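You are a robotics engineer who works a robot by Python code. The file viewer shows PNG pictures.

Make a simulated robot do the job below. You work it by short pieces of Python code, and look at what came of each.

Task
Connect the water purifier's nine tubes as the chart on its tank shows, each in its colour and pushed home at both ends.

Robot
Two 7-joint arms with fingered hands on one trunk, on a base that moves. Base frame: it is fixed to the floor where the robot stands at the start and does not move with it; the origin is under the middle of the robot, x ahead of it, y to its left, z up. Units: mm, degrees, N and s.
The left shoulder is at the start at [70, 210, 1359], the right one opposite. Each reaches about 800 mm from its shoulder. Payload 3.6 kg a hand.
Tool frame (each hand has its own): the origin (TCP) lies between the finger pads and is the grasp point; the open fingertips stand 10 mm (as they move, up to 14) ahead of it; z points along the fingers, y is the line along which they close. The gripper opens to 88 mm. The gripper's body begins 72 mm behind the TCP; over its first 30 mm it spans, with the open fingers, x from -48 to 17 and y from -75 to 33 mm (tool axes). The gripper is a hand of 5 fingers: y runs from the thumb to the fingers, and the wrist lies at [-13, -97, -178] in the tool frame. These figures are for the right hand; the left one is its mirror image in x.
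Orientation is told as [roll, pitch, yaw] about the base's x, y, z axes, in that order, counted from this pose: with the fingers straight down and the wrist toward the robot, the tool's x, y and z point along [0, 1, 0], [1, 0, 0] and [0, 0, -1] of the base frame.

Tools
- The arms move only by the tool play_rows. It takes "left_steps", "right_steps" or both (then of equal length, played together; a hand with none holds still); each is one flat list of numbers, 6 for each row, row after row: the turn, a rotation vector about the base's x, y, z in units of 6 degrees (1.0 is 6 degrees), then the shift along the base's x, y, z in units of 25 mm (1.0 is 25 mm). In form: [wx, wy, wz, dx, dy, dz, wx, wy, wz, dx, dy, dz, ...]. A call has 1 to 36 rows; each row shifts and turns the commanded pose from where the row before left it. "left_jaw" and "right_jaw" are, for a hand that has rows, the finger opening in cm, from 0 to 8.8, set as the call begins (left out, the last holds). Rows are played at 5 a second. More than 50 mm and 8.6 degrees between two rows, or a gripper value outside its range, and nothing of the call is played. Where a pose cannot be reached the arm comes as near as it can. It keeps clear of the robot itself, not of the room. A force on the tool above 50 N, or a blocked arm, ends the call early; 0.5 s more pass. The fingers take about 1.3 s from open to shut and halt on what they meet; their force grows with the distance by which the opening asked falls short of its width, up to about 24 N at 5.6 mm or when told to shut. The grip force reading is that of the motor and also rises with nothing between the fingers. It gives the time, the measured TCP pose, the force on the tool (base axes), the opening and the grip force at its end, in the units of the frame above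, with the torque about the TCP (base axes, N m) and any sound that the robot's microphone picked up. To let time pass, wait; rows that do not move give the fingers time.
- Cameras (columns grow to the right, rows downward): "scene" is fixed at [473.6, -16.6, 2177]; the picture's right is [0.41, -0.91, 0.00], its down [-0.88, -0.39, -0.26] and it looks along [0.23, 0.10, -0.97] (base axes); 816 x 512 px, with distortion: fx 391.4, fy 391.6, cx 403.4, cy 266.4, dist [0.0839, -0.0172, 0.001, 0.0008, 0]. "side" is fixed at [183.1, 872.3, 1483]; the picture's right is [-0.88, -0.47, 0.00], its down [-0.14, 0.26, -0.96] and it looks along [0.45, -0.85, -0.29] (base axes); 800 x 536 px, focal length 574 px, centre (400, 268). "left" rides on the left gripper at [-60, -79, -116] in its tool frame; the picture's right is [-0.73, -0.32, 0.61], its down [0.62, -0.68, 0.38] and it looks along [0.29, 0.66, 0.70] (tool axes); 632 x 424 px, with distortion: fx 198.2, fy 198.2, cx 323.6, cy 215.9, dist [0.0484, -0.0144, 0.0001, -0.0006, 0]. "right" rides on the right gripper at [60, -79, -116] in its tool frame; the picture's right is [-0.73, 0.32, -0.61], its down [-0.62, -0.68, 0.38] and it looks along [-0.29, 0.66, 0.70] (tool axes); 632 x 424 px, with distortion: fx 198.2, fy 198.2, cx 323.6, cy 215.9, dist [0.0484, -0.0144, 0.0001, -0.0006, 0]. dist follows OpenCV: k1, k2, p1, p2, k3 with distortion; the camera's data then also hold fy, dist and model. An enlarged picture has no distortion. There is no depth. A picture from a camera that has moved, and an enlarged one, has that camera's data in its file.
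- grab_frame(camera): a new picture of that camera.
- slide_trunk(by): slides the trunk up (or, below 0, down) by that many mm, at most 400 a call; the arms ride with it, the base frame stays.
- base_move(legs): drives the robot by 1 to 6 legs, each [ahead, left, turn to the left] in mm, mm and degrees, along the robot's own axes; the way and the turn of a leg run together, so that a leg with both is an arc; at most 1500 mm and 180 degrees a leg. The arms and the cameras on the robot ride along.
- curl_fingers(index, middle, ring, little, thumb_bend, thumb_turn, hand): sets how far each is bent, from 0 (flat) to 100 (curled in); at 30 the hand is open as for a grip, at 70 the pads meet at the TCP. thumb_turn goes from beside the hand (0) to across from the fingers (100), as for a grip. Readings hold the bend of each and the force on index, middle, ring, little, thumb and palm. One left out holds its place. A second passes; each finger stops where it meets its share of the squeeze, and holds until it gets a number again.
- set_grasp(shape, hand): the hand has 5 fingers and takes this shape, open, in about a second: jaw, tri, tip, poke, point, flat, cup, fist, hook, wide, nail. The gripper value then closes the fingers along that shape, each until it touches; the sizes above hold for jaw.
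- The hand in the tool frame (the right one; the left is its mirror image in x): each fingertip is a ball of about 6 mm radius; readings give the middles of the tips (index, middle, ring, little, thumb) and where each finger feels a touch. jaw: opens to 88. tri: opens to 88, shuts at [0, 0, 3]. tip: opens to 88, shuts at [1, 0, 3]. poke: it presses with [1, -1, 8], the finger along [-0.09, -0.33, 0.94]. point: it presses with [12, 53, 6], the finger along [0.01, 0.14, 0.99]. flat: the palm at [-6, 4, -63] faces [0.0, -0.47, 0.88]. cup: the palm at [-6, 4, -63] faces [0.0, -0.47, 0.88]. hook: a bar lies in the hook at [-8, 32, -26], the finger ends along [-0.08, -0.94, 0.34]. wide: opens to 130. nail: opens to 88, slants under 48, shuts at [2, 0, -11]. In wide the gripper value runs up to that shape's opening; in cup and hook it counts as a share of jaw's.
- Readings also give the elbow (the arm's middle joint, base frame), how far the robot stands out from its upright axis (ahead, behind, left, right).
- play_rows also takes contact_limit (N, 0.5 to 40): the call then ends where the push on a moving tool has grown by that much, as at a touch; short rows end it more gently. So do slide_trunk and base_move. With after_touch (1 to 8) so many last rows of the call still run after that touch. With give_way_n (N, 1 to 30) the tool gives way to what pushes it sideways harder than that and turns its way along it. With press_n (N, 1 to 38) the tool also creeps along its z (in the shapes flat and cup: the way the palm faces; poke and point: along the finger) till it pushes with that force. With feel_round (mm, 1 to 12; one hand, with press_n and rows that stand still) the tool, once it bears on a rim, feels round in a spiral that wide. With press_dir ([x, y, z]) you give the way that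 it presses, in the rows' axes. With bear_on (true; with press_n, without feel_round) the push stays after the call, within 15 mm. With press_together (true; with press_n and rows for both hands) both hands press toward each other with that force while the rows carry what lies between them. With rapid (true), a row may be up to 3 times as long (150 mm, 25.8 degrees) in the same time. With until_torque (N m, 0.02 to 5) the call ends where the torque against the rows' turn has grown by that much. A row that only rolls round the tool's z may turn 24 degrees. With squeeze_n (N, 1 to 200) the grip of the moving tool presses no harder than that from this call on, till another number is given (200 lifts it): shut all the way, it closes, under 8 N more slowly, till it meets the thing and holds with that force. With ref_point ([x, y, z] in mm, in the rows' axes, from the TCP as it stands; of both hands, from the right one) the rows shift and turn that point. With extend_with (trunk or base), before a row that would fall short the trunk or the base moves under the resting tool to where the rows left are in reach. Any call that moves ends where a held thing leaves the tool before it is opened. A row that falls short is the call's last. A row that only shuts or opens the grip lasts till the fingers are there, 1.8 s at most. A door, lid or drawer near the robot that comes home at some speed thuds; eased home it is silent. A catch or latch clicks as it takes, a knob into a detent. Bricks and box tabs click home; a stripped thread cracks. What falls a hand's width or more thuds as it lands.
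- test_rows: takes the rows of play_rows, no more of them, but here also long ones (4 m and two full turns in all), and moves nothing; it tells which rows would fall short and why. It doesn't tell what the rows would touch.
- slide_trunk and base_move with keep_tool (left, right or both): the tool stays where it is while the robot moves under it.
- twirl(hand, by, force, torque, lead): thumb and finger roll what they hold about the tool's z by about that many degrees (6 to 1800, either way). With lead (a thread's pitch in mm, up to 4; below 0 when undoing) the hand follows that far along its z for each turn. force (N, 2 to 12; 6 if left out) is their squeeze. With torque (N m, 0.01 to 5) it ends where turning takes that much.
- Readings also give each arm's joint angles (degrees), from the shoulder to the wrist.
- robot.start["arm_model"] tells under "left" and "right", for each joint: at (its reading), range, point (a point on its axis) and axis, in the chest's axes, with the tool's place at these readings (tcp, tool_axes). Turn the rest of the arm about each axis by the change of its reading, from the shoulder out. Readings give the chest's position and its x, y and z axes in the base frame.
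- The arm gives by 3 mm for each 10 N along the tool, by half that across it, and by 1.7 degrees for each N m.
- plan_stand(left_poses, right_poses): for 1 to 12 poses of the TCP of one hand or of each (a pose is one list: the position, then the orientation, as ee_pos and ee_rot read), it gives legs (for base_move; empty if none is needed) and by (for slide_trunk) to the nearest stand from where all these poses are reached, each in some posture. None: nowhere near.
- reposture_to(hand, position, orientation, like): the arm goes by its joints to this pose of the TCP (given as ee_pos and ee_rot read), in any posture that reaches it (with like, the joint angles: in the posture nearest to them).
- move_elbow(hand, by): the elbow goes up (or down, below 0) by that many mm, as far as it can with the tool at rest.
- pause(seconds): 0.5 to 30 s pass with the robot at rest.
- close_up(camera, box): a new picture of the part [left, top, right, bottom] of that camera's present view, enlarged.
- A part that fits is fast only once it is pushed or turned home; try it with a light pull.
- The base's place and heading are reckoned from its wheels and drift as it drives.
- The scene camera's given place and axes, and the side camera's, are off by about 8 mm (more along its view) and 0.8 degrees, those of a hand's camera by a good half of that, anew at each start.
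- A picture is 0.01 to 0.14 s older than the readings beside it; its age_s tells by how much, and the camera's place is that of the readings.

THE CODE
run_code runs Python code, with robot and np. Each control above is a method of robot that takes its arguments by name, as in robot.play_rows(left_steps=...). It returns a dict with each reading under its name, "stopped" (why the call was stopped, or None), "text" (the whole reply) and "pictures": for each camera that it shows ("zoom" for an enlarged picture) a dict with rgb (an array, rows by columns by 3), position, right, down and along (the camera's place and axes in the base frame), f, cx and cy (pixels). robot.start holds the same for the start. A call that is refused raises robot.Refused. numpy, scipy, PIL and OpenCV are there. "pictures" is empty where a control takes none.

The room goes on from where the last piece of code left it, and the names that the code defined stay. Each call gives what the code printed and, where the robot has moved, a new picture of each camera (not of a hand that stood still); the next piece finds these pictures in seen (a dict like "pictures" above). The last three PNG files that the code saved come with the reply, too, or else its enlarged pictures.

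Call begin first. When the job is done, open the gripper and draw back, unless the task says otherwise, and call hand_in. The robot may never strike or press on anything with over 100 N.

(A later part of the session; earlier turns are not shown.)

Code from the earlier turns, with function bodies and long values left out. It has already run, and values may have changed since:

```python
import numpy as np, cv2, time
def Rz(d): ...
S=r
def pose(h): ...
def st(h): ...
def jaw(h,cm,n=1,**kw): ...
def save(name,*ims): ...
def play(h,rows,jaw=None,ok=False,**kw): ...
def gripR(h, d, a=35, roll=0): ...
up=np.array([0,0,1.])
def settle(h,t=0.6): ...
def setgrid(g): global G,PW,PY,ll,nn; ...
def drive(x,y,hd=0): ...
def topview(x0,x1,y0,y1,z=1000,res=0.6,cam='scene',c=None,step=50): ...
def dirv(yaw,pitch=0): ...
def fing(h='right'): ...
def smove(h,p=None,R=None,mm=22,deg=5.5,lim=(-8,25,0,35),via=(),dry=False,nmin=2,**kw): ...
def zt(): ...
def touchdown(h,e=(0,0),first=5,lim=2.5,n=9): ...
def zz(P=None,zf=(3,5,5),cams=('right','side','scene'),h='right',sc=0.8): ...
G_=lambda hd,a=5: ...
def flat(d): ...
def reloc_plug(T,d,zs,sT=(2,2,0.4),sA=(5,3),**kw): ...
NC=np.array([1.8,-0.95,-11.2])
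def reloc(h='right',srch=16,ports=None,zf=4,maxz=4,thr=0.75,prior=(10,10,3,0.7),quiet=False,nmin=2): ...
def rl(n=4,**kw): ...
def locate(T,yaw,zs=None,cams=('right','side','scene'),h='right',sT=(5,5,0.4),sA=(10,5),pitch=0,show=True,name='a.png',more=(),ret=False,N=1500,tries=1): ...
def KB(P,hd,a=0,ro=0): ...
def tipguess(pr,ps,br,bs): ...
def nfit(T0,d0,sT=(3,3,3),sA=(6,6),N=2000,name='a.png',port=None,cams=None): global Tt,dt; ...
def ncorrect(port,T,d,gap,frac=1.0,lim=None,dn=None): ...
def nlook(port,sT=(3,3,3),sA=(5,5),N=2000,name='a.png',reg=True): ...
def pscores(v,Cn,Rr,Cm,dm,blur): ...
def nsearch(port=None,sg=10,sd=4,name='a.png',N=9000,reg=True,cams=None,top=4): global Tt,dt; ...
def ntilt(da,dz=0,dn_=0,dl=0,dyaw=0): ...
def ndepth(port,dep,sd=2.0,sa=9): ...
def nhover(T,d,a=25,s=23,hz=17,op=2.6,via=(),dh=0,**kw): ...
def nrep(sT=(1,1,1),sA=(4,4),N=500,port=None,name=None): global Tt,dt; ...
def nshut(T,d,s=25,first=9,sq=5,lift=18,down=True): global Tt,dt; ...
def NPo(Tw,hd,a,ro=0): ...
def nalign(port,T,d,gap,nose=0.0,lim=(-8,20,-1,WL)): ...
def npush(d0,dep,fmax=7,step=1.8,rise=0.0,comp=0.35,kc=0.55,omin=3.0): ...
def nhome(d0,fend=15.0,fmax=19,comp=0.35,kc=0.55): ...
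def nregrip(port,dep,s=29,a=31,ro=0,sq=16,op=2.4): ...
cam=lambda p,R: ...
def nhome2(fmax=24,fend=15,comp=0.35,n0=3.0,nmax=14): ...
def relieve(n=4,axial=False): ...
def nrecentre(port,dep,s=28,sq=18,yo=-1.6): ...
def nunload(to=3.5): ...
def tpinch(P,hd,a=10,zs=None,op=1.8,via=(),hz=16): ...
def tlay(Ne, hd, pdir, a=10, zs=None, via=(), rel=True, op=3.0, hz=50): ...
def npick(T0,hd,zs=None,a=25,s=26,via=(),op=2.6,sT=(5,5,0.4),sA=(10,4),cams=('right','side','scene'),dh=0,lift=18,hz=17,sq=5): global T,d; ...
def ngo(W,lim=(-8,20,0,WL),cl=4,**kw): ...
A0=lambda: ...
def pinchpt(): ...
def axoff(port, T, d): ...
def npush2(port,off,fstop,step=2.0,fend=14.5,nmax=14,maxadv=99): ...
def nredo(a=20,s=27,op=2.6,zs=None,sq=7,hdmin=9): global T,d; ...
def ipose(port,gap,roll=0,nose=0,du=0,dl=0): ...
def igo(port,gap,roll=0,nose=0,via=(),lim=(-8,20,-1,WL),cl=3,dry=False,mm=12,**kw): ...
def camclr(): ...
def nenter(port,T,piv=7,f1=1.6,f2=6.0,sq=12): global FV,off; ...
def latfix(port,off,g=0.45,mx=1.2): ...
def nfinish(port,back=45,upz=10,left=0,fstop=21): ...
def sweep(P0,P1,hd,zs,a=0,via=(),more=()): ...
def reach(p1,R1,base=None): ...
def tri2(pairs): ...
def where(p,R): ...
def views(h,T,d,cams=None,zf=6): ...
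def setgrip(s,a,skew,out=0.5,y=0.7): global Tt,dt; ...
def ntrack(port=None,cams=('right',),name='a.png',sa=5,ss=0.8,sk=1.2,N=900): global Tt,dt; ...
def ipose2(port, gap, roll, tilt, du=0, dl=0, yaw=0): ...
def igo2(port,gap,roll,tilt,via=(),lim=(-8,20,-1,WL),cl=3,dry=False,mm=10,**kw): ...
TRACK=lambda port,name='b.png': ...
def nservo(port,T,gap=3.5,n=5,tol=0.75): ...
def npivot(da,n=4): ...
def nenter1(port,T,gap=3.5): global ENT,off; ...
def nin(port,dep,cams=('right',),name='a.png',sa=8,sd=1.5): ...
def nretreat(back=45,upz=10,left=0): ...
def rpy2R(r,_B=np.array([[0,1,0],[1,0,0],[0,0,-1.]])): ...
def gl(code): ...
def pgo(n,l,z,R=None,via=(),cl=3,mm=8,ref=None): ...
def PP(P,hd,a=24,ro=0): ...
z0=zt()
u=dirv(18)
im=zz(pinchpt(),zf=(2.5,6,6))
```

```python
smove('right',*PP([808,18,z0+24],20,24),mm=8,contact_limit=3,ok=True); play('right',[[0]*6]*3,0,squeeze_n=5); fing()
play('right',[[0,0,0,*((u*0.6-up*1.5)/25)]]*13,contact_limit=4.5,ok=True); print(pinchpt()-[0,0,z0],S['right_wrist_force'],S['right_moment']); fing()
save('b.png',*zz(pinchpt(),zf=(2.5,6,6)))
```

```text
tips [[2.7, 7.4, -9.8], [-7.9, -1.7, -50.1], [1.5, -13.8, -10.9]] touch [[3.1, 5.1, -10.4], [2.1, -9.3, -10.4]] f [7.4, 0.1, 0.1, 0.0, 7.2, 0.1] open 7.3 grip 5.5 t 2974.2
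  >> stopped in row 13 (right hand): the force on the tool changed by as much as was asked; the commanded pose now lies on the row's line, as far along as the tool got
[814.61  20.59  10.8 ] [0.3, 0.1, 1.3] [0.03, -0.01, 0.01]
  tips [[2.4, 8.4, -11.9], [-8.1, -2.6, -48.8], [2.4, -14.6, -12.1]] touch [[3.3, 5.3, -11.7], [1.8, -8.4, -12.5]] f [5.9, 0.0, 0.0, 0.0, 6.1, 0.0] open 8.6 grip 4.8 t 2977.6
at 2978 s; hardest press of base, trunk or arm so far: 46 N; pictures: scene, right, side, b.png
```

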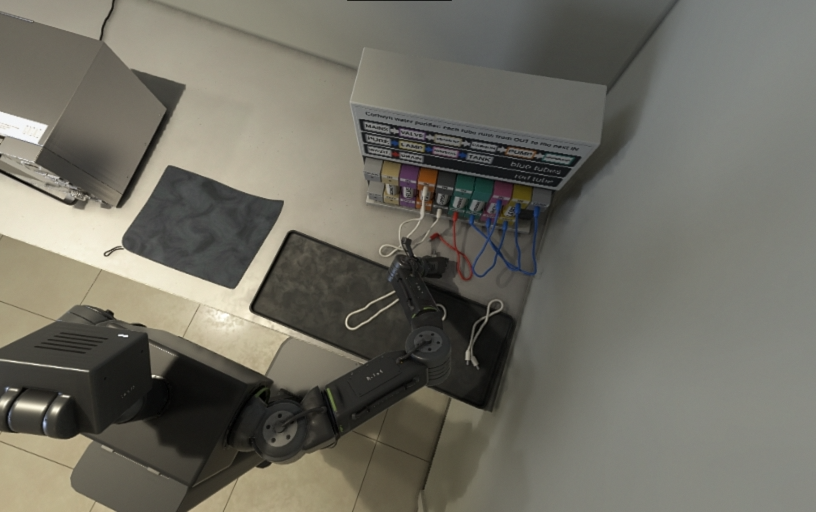

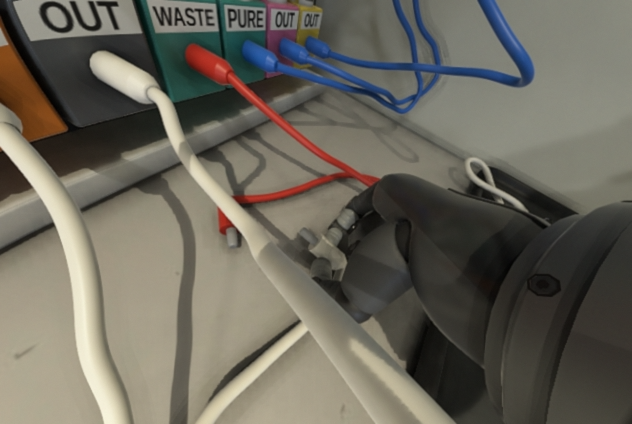

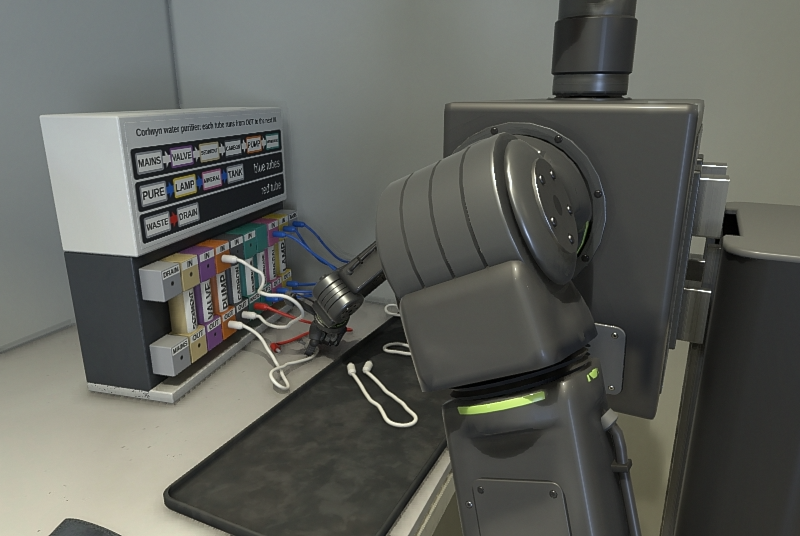

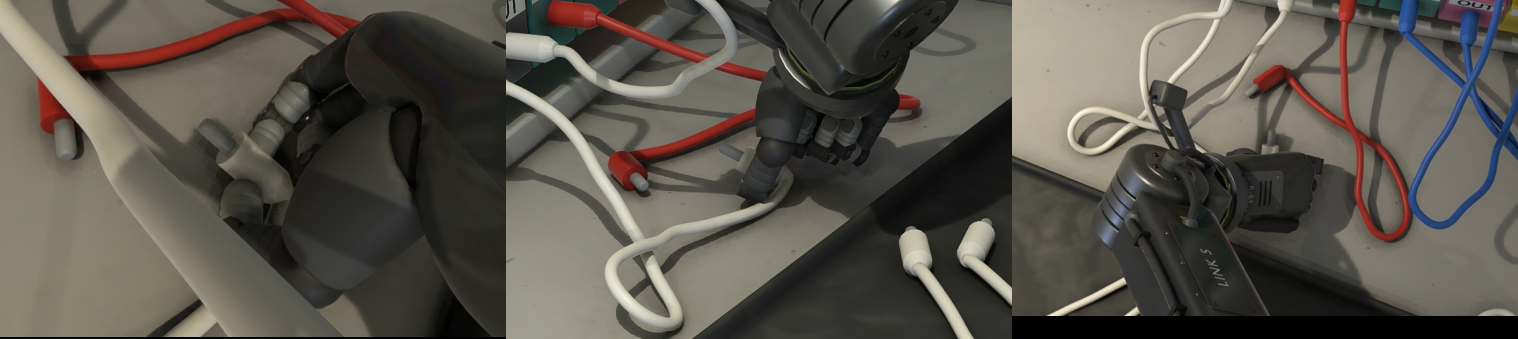

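```python
O=pinchpt(); jaw('right',2.6,4); smove('right',pose('right')[0]+[0,0,14],mm=6,contact_limit=3,ok=True); settle('right',0.8)
T,d=locate(np.array([*(O+u*23)[:2],zt()+7]),20,zt(),sT=(4,4,0.4),sA=(12,3)); save('b.png',*zz(O,zf=(2.5,6,6)))
```

```text
fit T [828.97  34.2  998.65] d [0.92 0.39 0.06] yaw 23.1 pitch 3.4 ['right 0/2/77', 'side 22/32/75', 'scene 13/15/75']
at 2982 s; hardest press of base, trunk or arm so far: 46 N; pictures: scene, right, side, a.png, b.png
```

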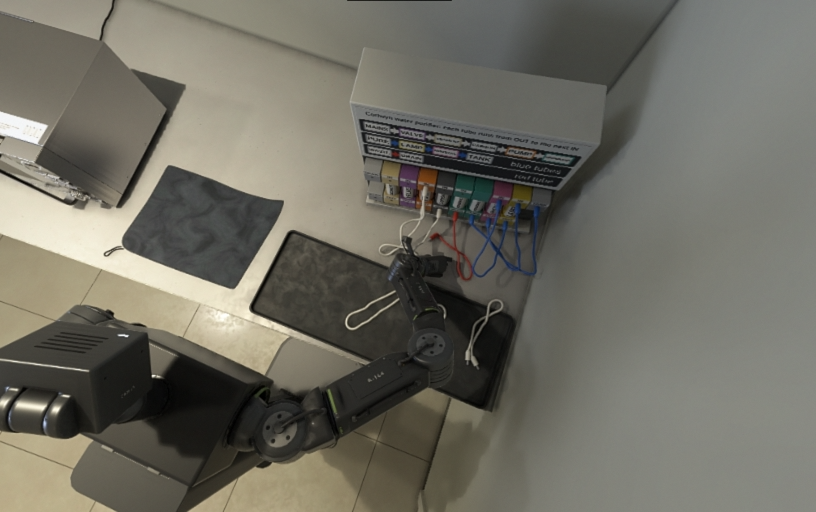

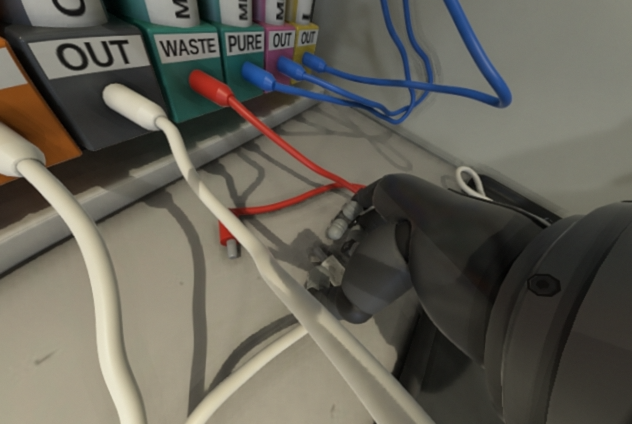

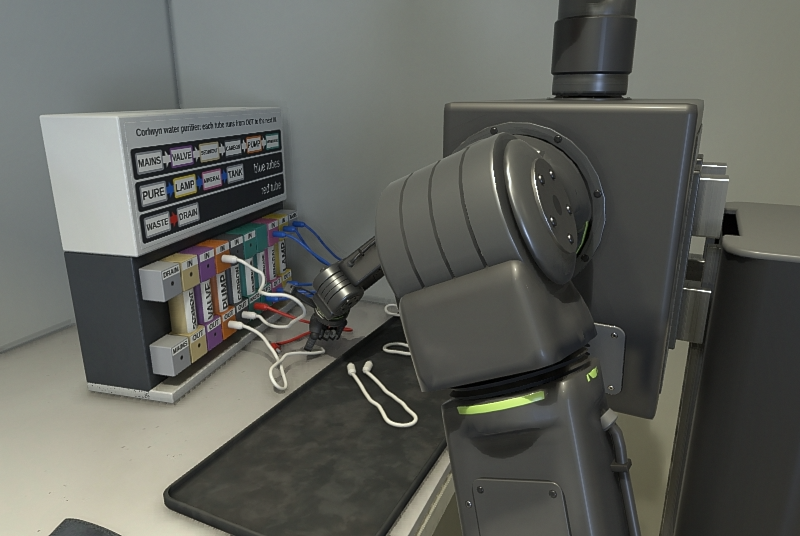

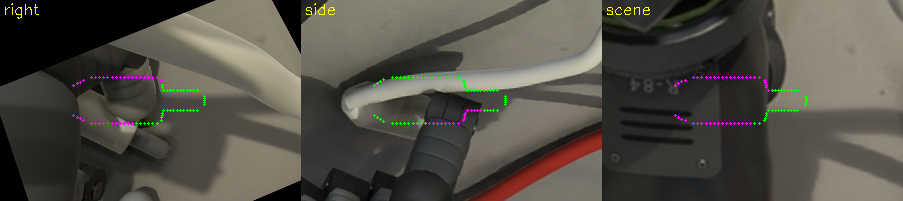

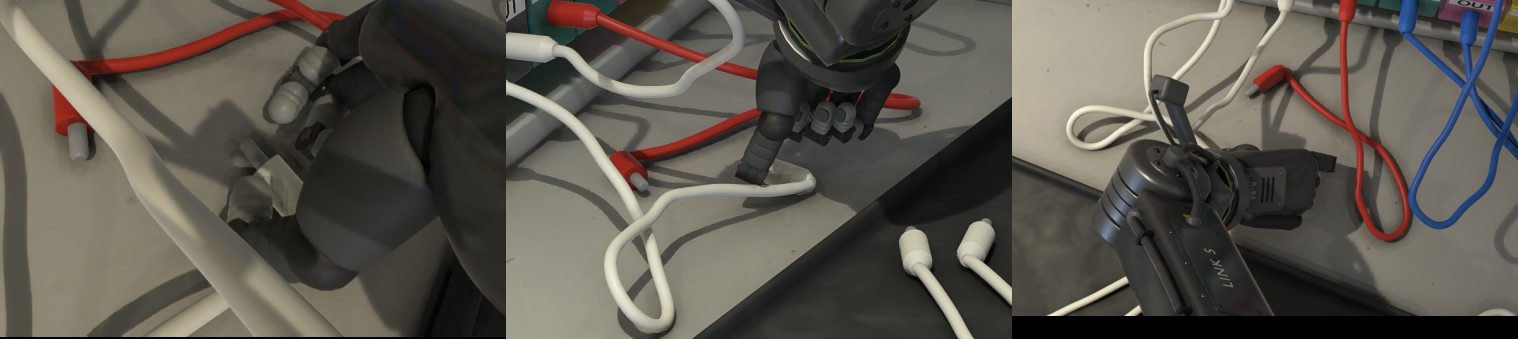

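```python
smove('right',[775,-40,1075],G_(35,15),via=[(pose('right')[0]+[-3,-8,25],pose('right')[1])],contact_limit=3,ok=True); settle('right',0.5); rl(srch=9)
save('a.png',topview(720,900,-60,200,z=996,res=0.35,cam='right'),topview(720,900,-60,200,z=996,res=0.35,cam='side'))
```

```text
rl: no ports in view
at 2987 s; hardest press of base, trunk or arm so far: 46 N; pictures: scene, right, side, a.png
```

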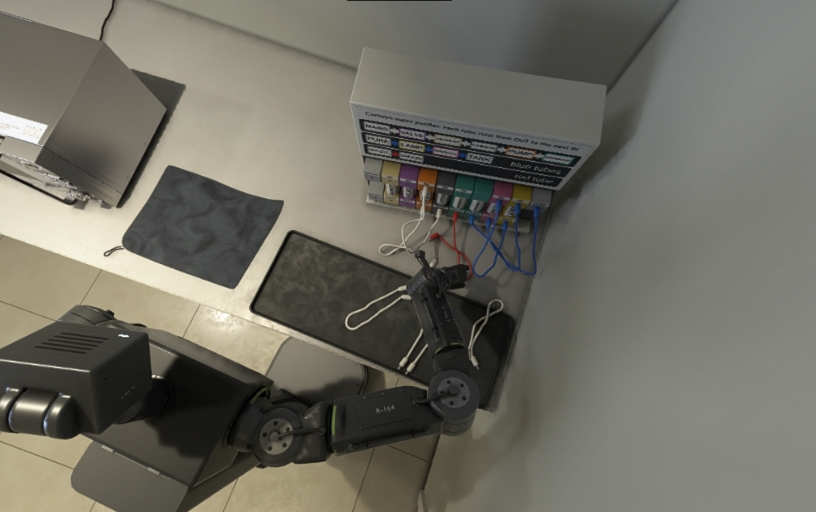

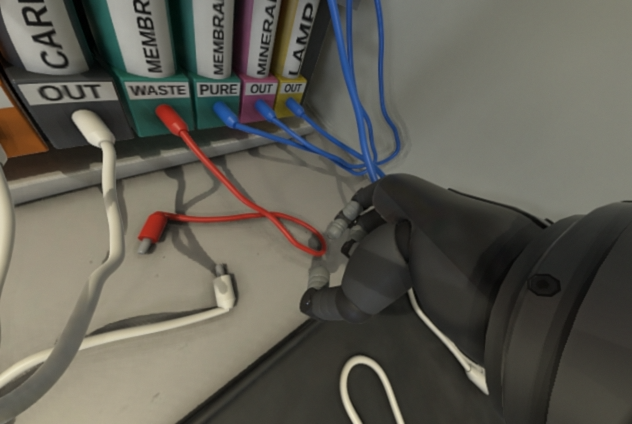

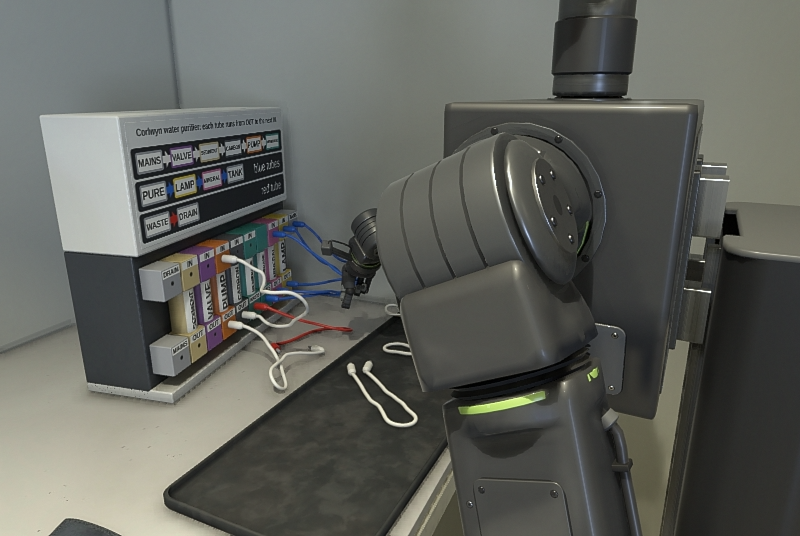

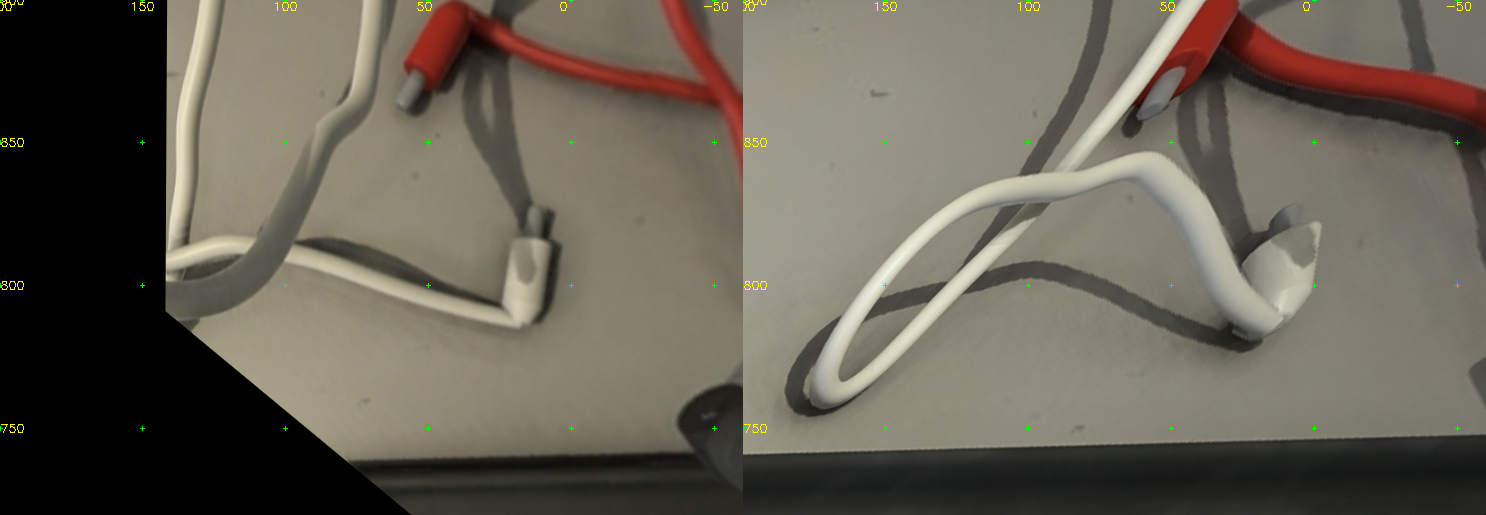

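```python
T,d=locate([827,12,zt()+7],-7,zt(),name=None,sT=(3,3,0.4),sA=(6,3))
g0=G.copy(); drive(175,339,-0.8); smove('right',[790,-15,1085],G_(25,18)); settle('right',0.5); print(reloc(srch=16,ports=[('T',5),('T',4),('B',2)],nmin=1,prior=(5,5,2,0.02)) is not None); T=T+np.r_[(G-g0)[:3]]
T,d=locate(T,-7,zt(),name=None,sT=(3,3,0.4),sA=(6,3))
R=gripR('right',Rz(5)@flat(d),20,0); p=T-d*14-R@NC
smove('right',p+[0,0,20],R,via=[(p+[0,0,45],R)],jaw=2.6,dry=True); smove('right',p+[0,0,20],R,via=[(p+[0,0,45],R)],jaw=2.6,contact_limit=3); settle('right',0.5); st('right')
save('b.png',*zz(T-d*20,zf=(2.5,6,6)))
```

```text
fit T [826.66  12.14 996.27] d [ 0.99 -0.15 -0.03] yaw -8.8 pitch -2.0 ['right 71/71/73', 'side 17/30/65', 'scene 7/11/73']
base [168.2, 334.8, -0.7]
reloc: too few holes 0
False
fit T [825.43  11.07 996.81] d [ 0.99 -0.15  0.01] yaw -8.7 pitch 0.4 ['right 64/73/75', 'side 45/52/67', 'scene 5/8/73']
rows 9 clear [ 18.91  80.25  82.33 157.88] margin 5 [  73.18   25.74 -107.72   53.61   49.26  -73.84  146.94] [ 510.29   14.2  1308.63] every row is in reach
right t 2995.8 p [813.0, 12.2, 1007.6] rot [19.8, 0.0, -93.7] F [-0.8, 0.2, 0.2] M [0.0, 0.03, -0.03] open 26.2 grip 0.1 
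   q [73.5, 26.9, -107.3, 55.3, 49.0, -74.5, 147.0] elbow [509.5, 7.3, 1308.9]
at 2996 s; hardest press of base, trunk or arm so far: 46 N; pictures: scene, right, left, side, b.png
```

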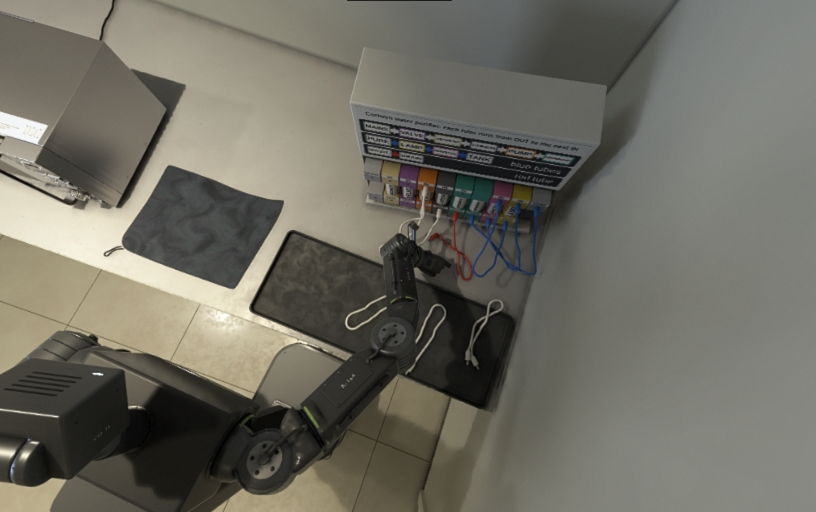

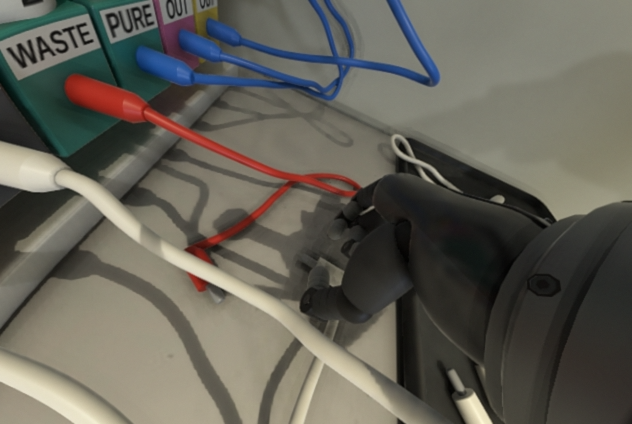

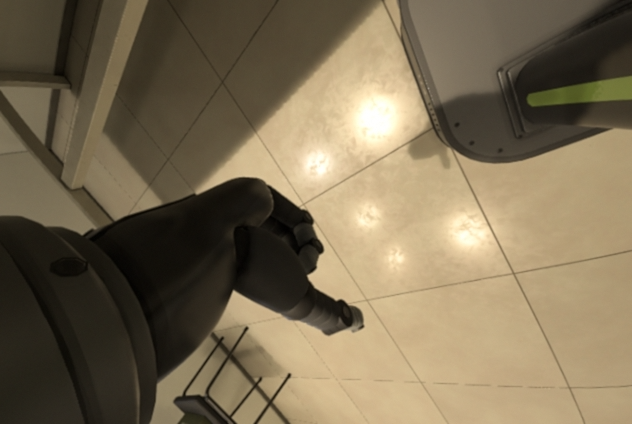

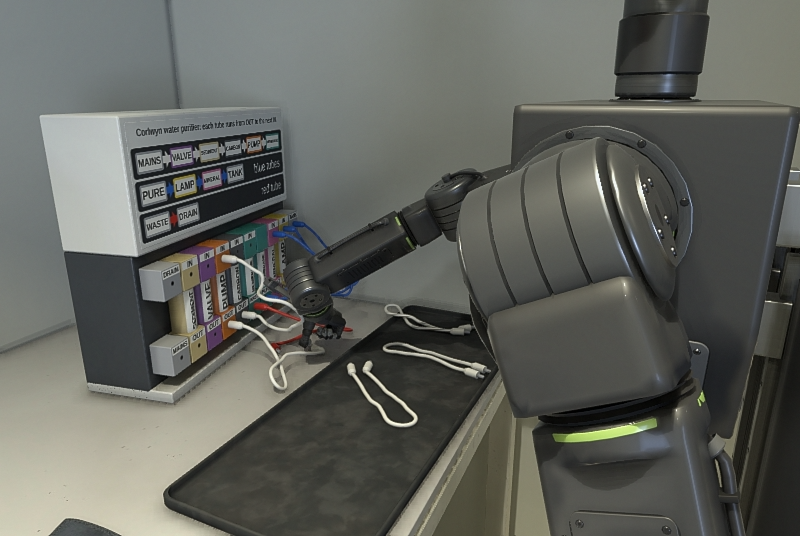

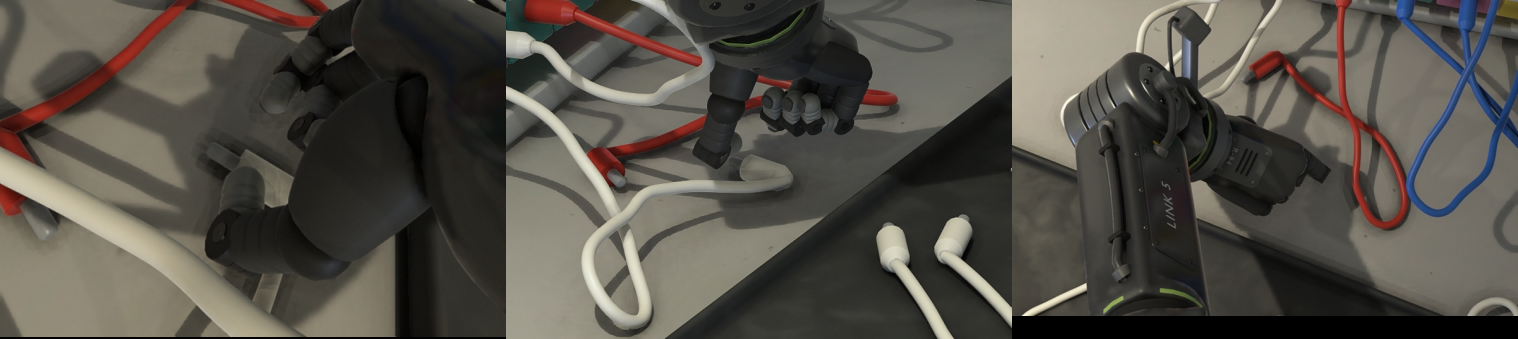

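```python
st('right'); print(T,d,NC)
save('a.png',*zz([810,14,1000],zf=(2.5,5,5),sc=0.95))
save('b.png',topview(430,930,-280,300,res=0.7))
```

```text
right t 2995.8 p [813.0, 12.2, 1007.6] rot [19.8, 0.0, -93.7] F [-0.8, 0.2, 0.2] M [0.0, 0.03, -0.03] open 26.2 grip 0.1 
   q [73.5, 26.9, -107.3, 55.3, 49.0, -74.5, 147.0] elbow [509.5, 7.3, 1308.9]
[825.43  11.07 996.81] [ 0.99 -0.15  0.01] [  1.8   -0.95 -11.2 ]
at 2996 s; hardest press of base, trunk or arm so far: 46 N; pictures: a.png, b.png
```

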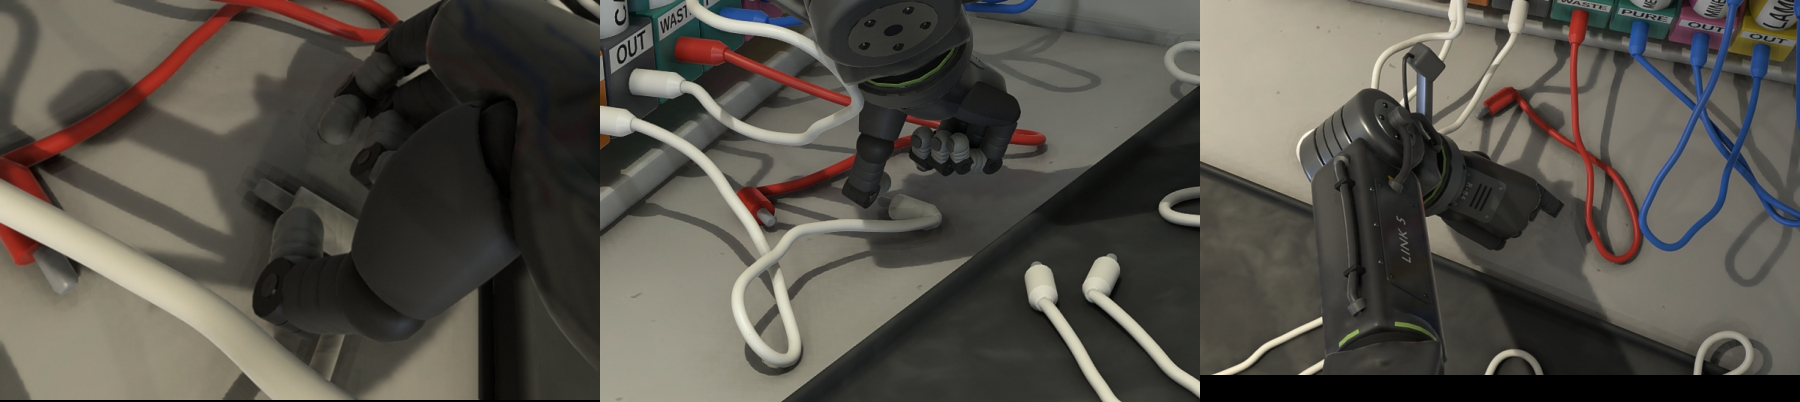

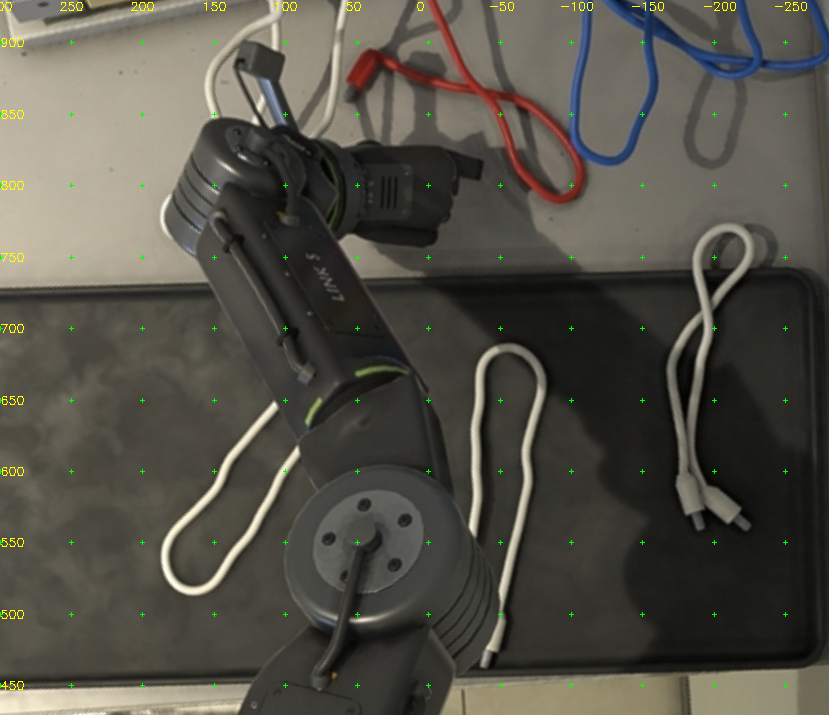

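```python
p,R=pose('right'); print('NC',p+R@NC,'s',(T-(p+R@NC))@d)
C0=T-d*16; e=C0-(p+R@NC); print(e)
touchdown('right',e[:2],first=10,lim=2.0)
p,R=pose('right'); print('NC',p+R@NC-C0,S['right_finger forces'],[x for x in S.get('right_touch',[]) if x])
if (p+R@NC-C0)[2]<4.5:
    play('right',[[0,0,0,0,0,2.0/25]]+[[0,0,0,*(-flat(d)*3.7/25)]]*3+[[0]*6]*2,contact_limit=3,ok=True)
    p,R=pose('right'); print('NC',p+R@NC,'s',(T-(p+R@NC))@d,S['right_finger forces'])
save('a.png',*zz([806,14,1000],zf=(4,6,5),sc=0.95))
```

```text
NC [ 810.97   13.28 1018.75] s 14.484981706943904
[ -1.35   0.2  -22.05]
  >> stopped in row 10 (right hand): the force on the tool changed by as much as was asked; the commanded pose now lies on the row's line, as far along as the tool got
NC [ 0.35 -0.67  0.65] [0.0, 0.4, 0.1, 0.0, 0.0, 0.1] [[-10.0, -0.5, -20.7]]
NC [797.77  14.31 998.55] s 27.82176983448987 [0.1, 0.0, 0.0, 0.0, 0.1, 0.0]
at 3000 s; hardest press of base, trunk or arm so far: 46 N; pictures: scene, right, side, a.png
```

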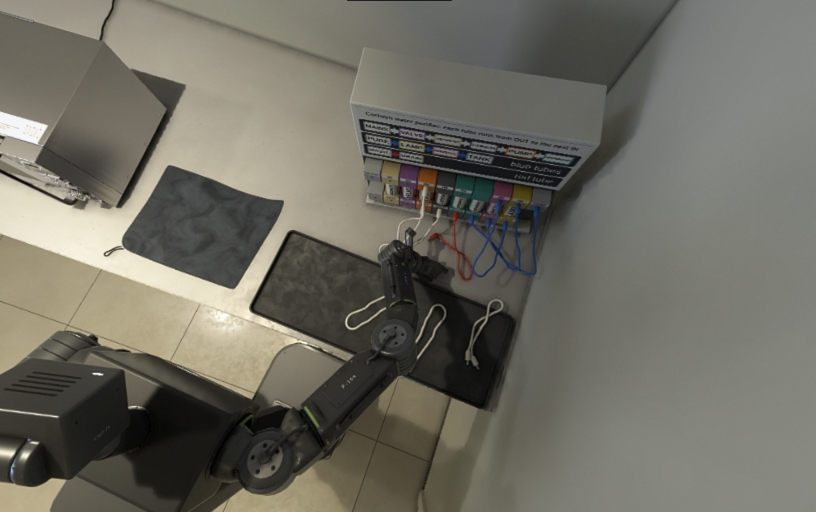

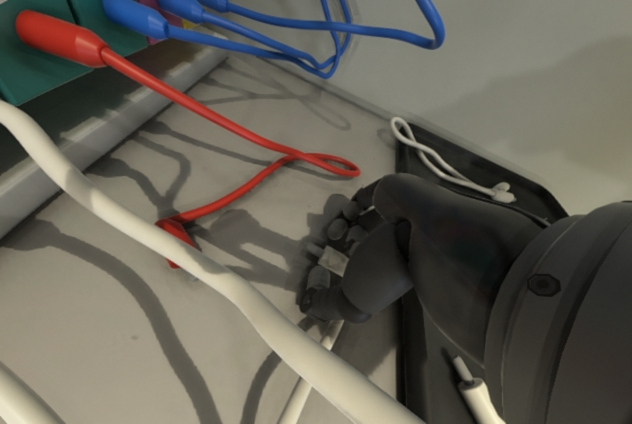

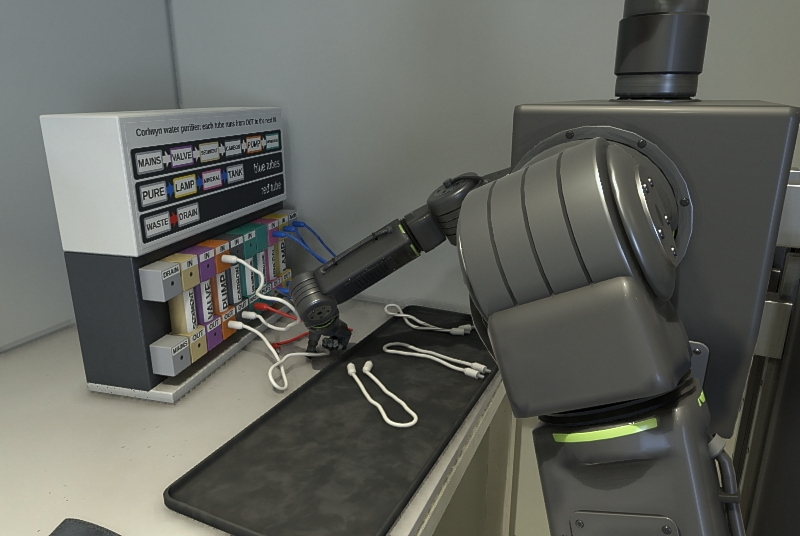

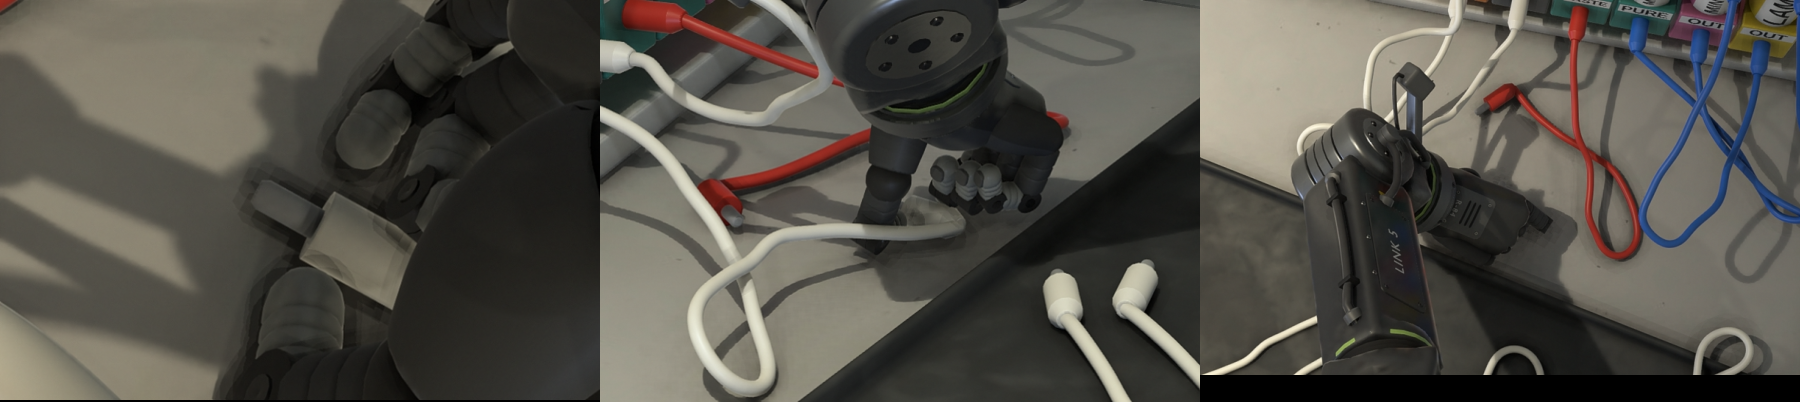

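```python
T,d=locate(T-d*7,-9,zt(),cams=('right',),sT=(5,3,0.4),sA=(8,2),name='a.png',N=2500)
p,R=pose('right'); print(T,d,'s',(T-(p+R@NC))@d, R.T@(T-p), S['right_fingertips'],S['right_finger forces'])
```

```text
fit T [813.71  13.35 996.65] d [ 0.99 -0.12  0.  ] yaw -6.8 pitch 0.0 ['right 48/48/77']
[813.71  13.35 996.65] [ 0.99 -0.12  0.  ] s 15.94432500821246 [16.19 -1.06 -4.  ] [[0.6, 18.9, -10.4], [-7.2, -2.7, -39.9], [-20.7, -6.2, -47.1], [-30.3, -7.6, -52.1], [1.3, -19.9, -12.4]] [0.1, 0.0, 0.0, 0.0, 0.1, 0.0]
at 3000 s; hardest press of base, trunk or arm so far: 46 N; pictures: a.png
```

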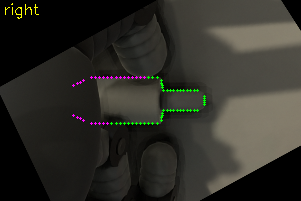

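```python
play('right',[[0,0,0,0,0,-1.5/25]]+[[0]*6]*1)
play('right',[[0]*6]*5,0,squeeze_n=5); fing()
p,R=pose('right'); Tt=R.T@(T-p); dt=R.T@d
smove('right',p+[32,2,2.5],R,via=[(p+[0,0,3],R)],mm=7,contact_limit=4,ok=True); settle('right',0.6); fing(); st('right')
save('a.png',*zz([826,14,1000],zf=(3,5,5),sc=0.95))
```

```text
tips [[2.7, 7.3, -8.3], [-6.9, -2.6, -47.4], [2.1, -14.6, -12.0]] touch [[2.9, 3.4, -8.9], [2.7, -10.2, -11.0]] f [8.3, 0.0, 0.1, 0.1, 7.9, 0.0] open 5.7 grip 4.8 t 3003.1
  tips [[4.0, 6.9, -9.1], [-6.6, -2.0, -47.7], [2.1, -14.6, -12.0]] touch [[3.5, 4.2, -8.8], [1.7, -10.4, -10.9]] f [7.9, 0.1, 0.1, 0.0, 7.7, 0.1] open 5.1 grip 5.5 t 3005.9
right t 3005.9 p [833.0, 15.7, 988.7] rot [20.4, -0.2, -93.6] F [-0.2, 0.3, -0.8] M [-0.01, -0.02, -0.03] open 5.1 grip 5.5 
   q [70.5, 20.0, -106.7, 41.5, 49.8, -69.6, 143.0] elbow [513.9, 43.9, 1293.5]
at 3006 s; hardest press of base, trunk or arm so far: 46 N; pictures: scene, right, side, a.png
```

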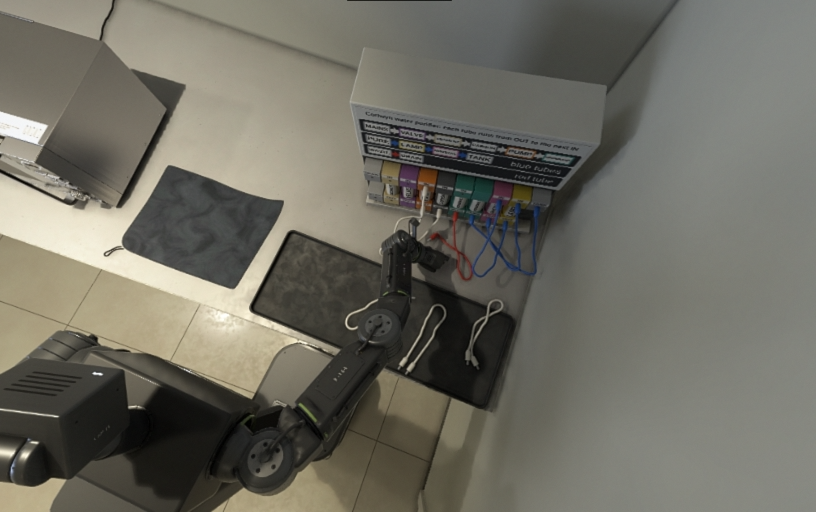

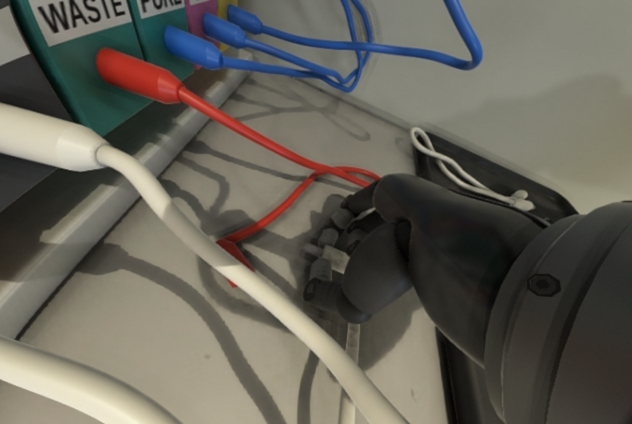

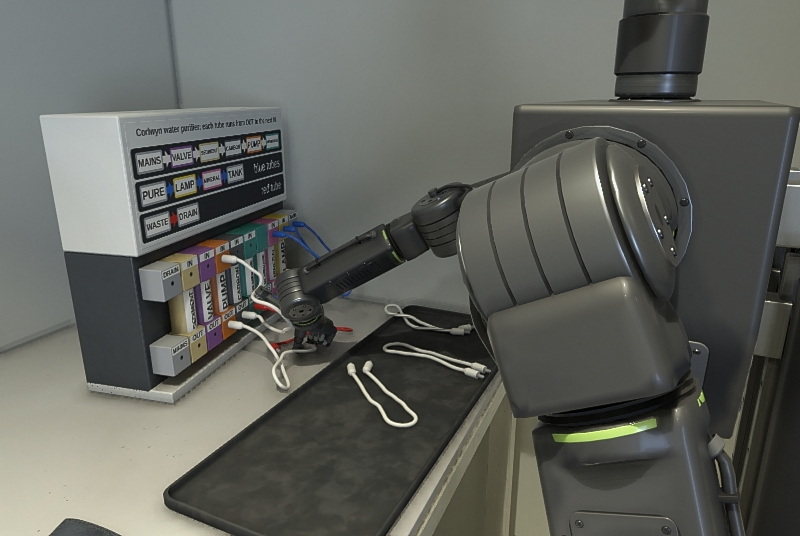

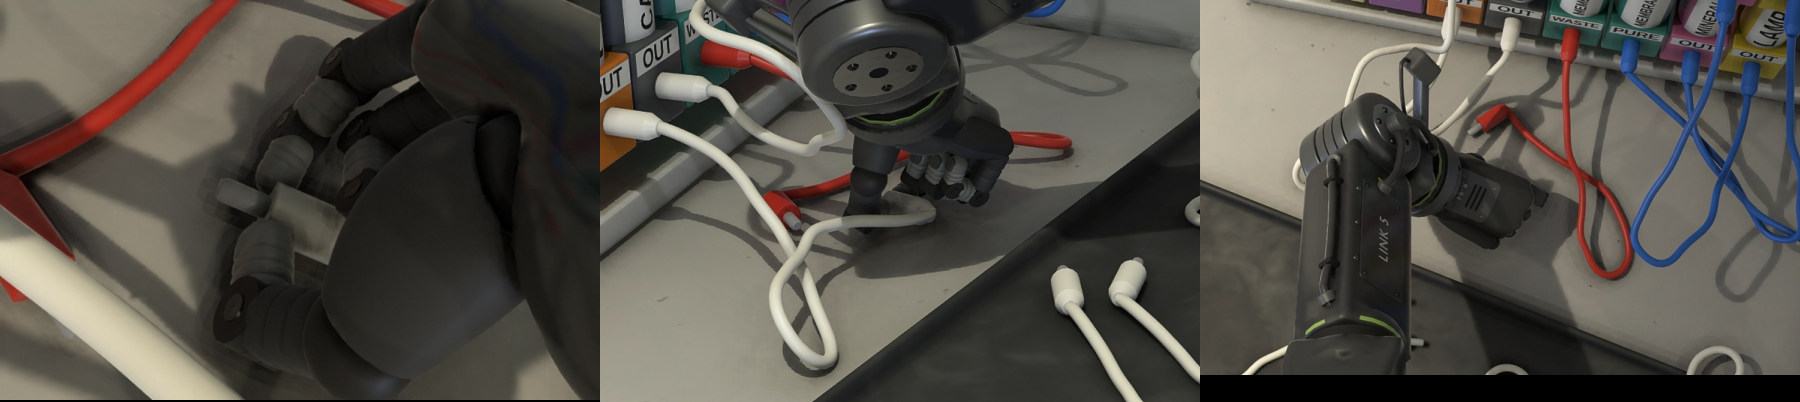

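```python
play('right',[[0,0,0,0,0,-2/25]]+[[0]*6]*1,contact_limit=3,ok=True)
jaw('right',2.2,4); p,R=pose('right')
smove('right',p+[2,0,18],R,mm=8,contact_limit=3,ok=True); settle('right',0.5)
T,d=locate(p+R@Tt,-7,zt(),cams=('right','side'),sT=(5,3,0.4),sA=(8,2),name='a.png',N=2500)
save('b.png',*zz([826,24,1000],zf=(3,5,5),sc=0.95))
```

```text
fit T [847.89  17.5  996.28] d [ 0.99  0.13 -0.  ] yaw 7.6 pitch -0.1 ['right 42/42/77', 'side 44/51/71']
at 3011 s; hardest press of base, trunk or arm so far: 46 N; pictures: scene, right, side, a.png, b.png
```

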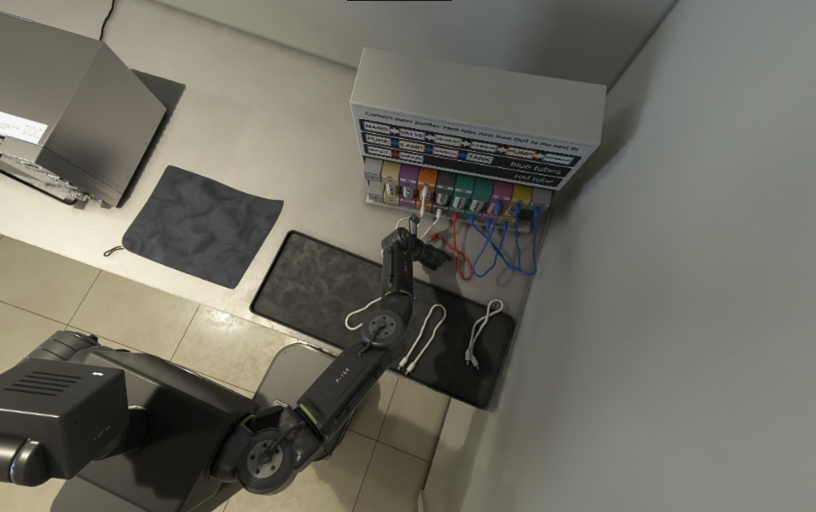

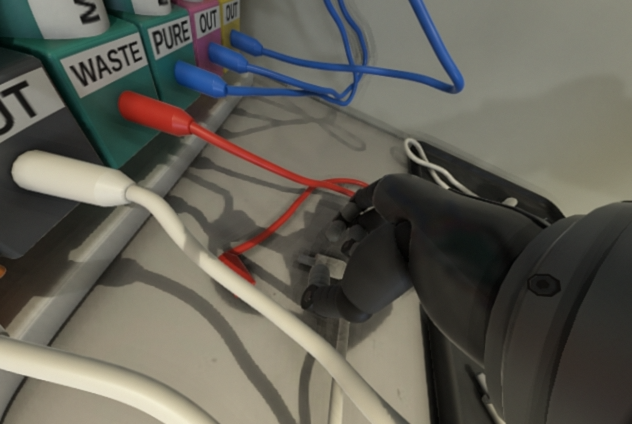

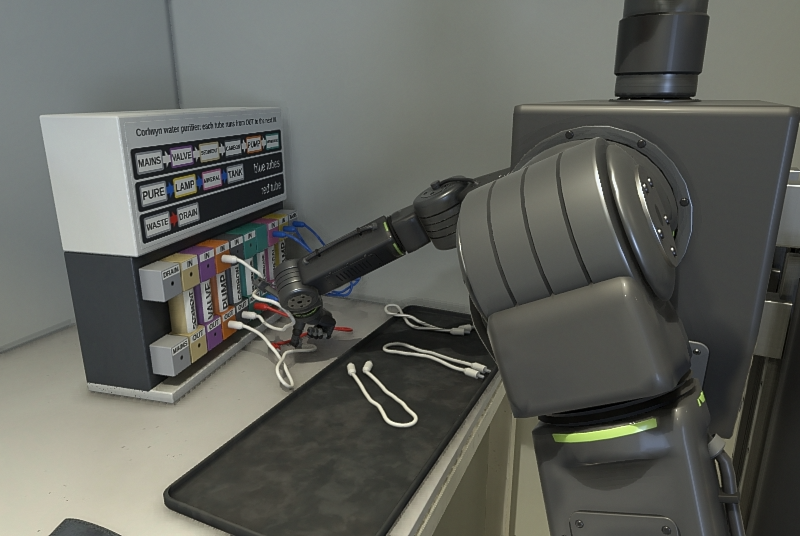

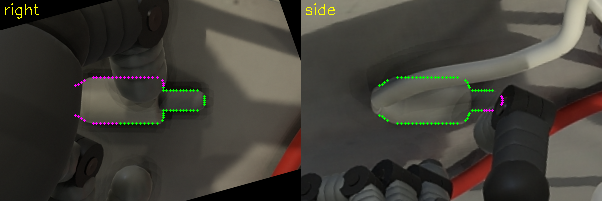

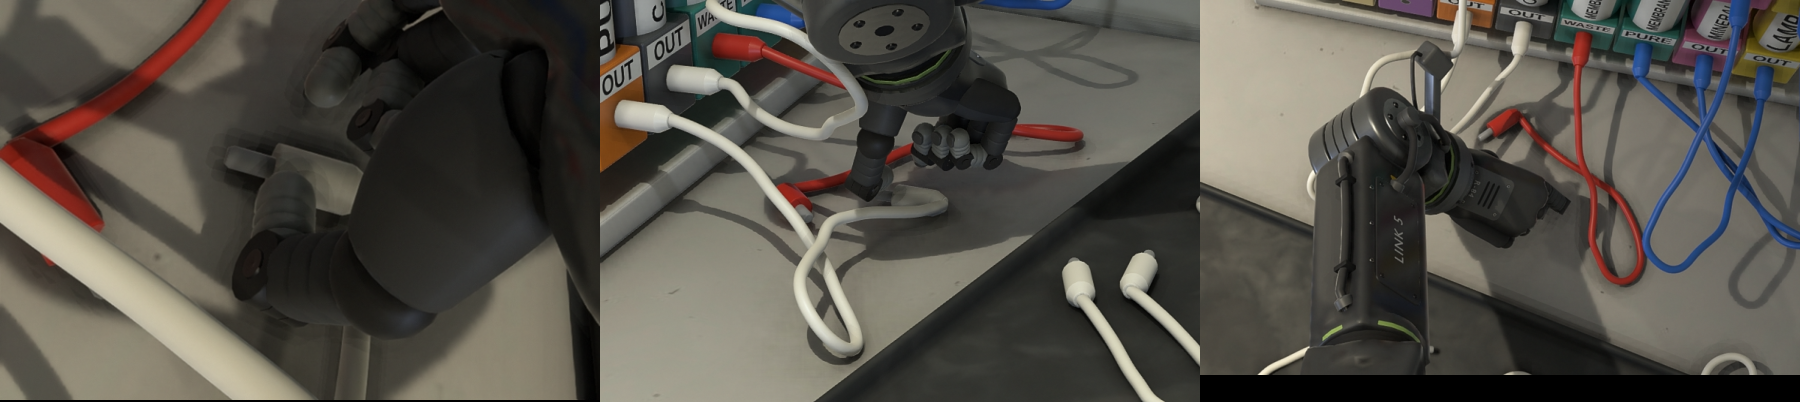

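```python
nhover(T,d,a=15,s=25,hz=15,op=2.2,dh=-7,contact_limit=3); settle('right',0.5)
T,d=reloc_plug(T,d,zt(),cams=('right','side'),name=None)
p,R=pose('right'); C0=T-d*25; e=C0-(p+R@NC); print(e)
touchdown('right',e[:2],first=6,lim=2.0)
p,R=pose('right'); print('NC',p+R@NC-C0,S['right_finger forces'],[x for x in S.get('right_touch',[]) if x])
T,d=locate(T,np.degrees(np.arctan2(d[1],d[0])),zt(),cams=('right',),sT=(4,2,0.4),sA=(6,2),name='a.png',N=2000)
print('s',(T-(p+R@NC))@d)
save('b.png',*zz([826,24,1000],zf=(3,5,5),sc=0.95))
```

```text
fit T [847.94  20.01 998.87] d [0.99 0.16 0.06] yaw 9.1 pitch 3.4 ['right 55/55/77', 'side 19/21/71']
[ -0.78   1.26 -13.5 ]
  >> stopped in row 9 (right hand): the force on the tool changed by as much as was asked; the commanded pose now lies on the row's line, as far along as the tool got
NC [-0.42 -0.16 -0.8 ] [0.1, 0.3, 0.1, 0.1, 0.2, 0.0] [[-1.8, -13.1, -5.8]]
fit T [849.49  20.92 997.18] d [0.98 0.18 0.02] yaw 10.5 pitch 1.0 ['right 63/63/77']
s 27.08844406092151
at 3015 s; hardest press of base, trunk or arm so far: 46 N; pictures: scene, right, side, a.png, b.png
```

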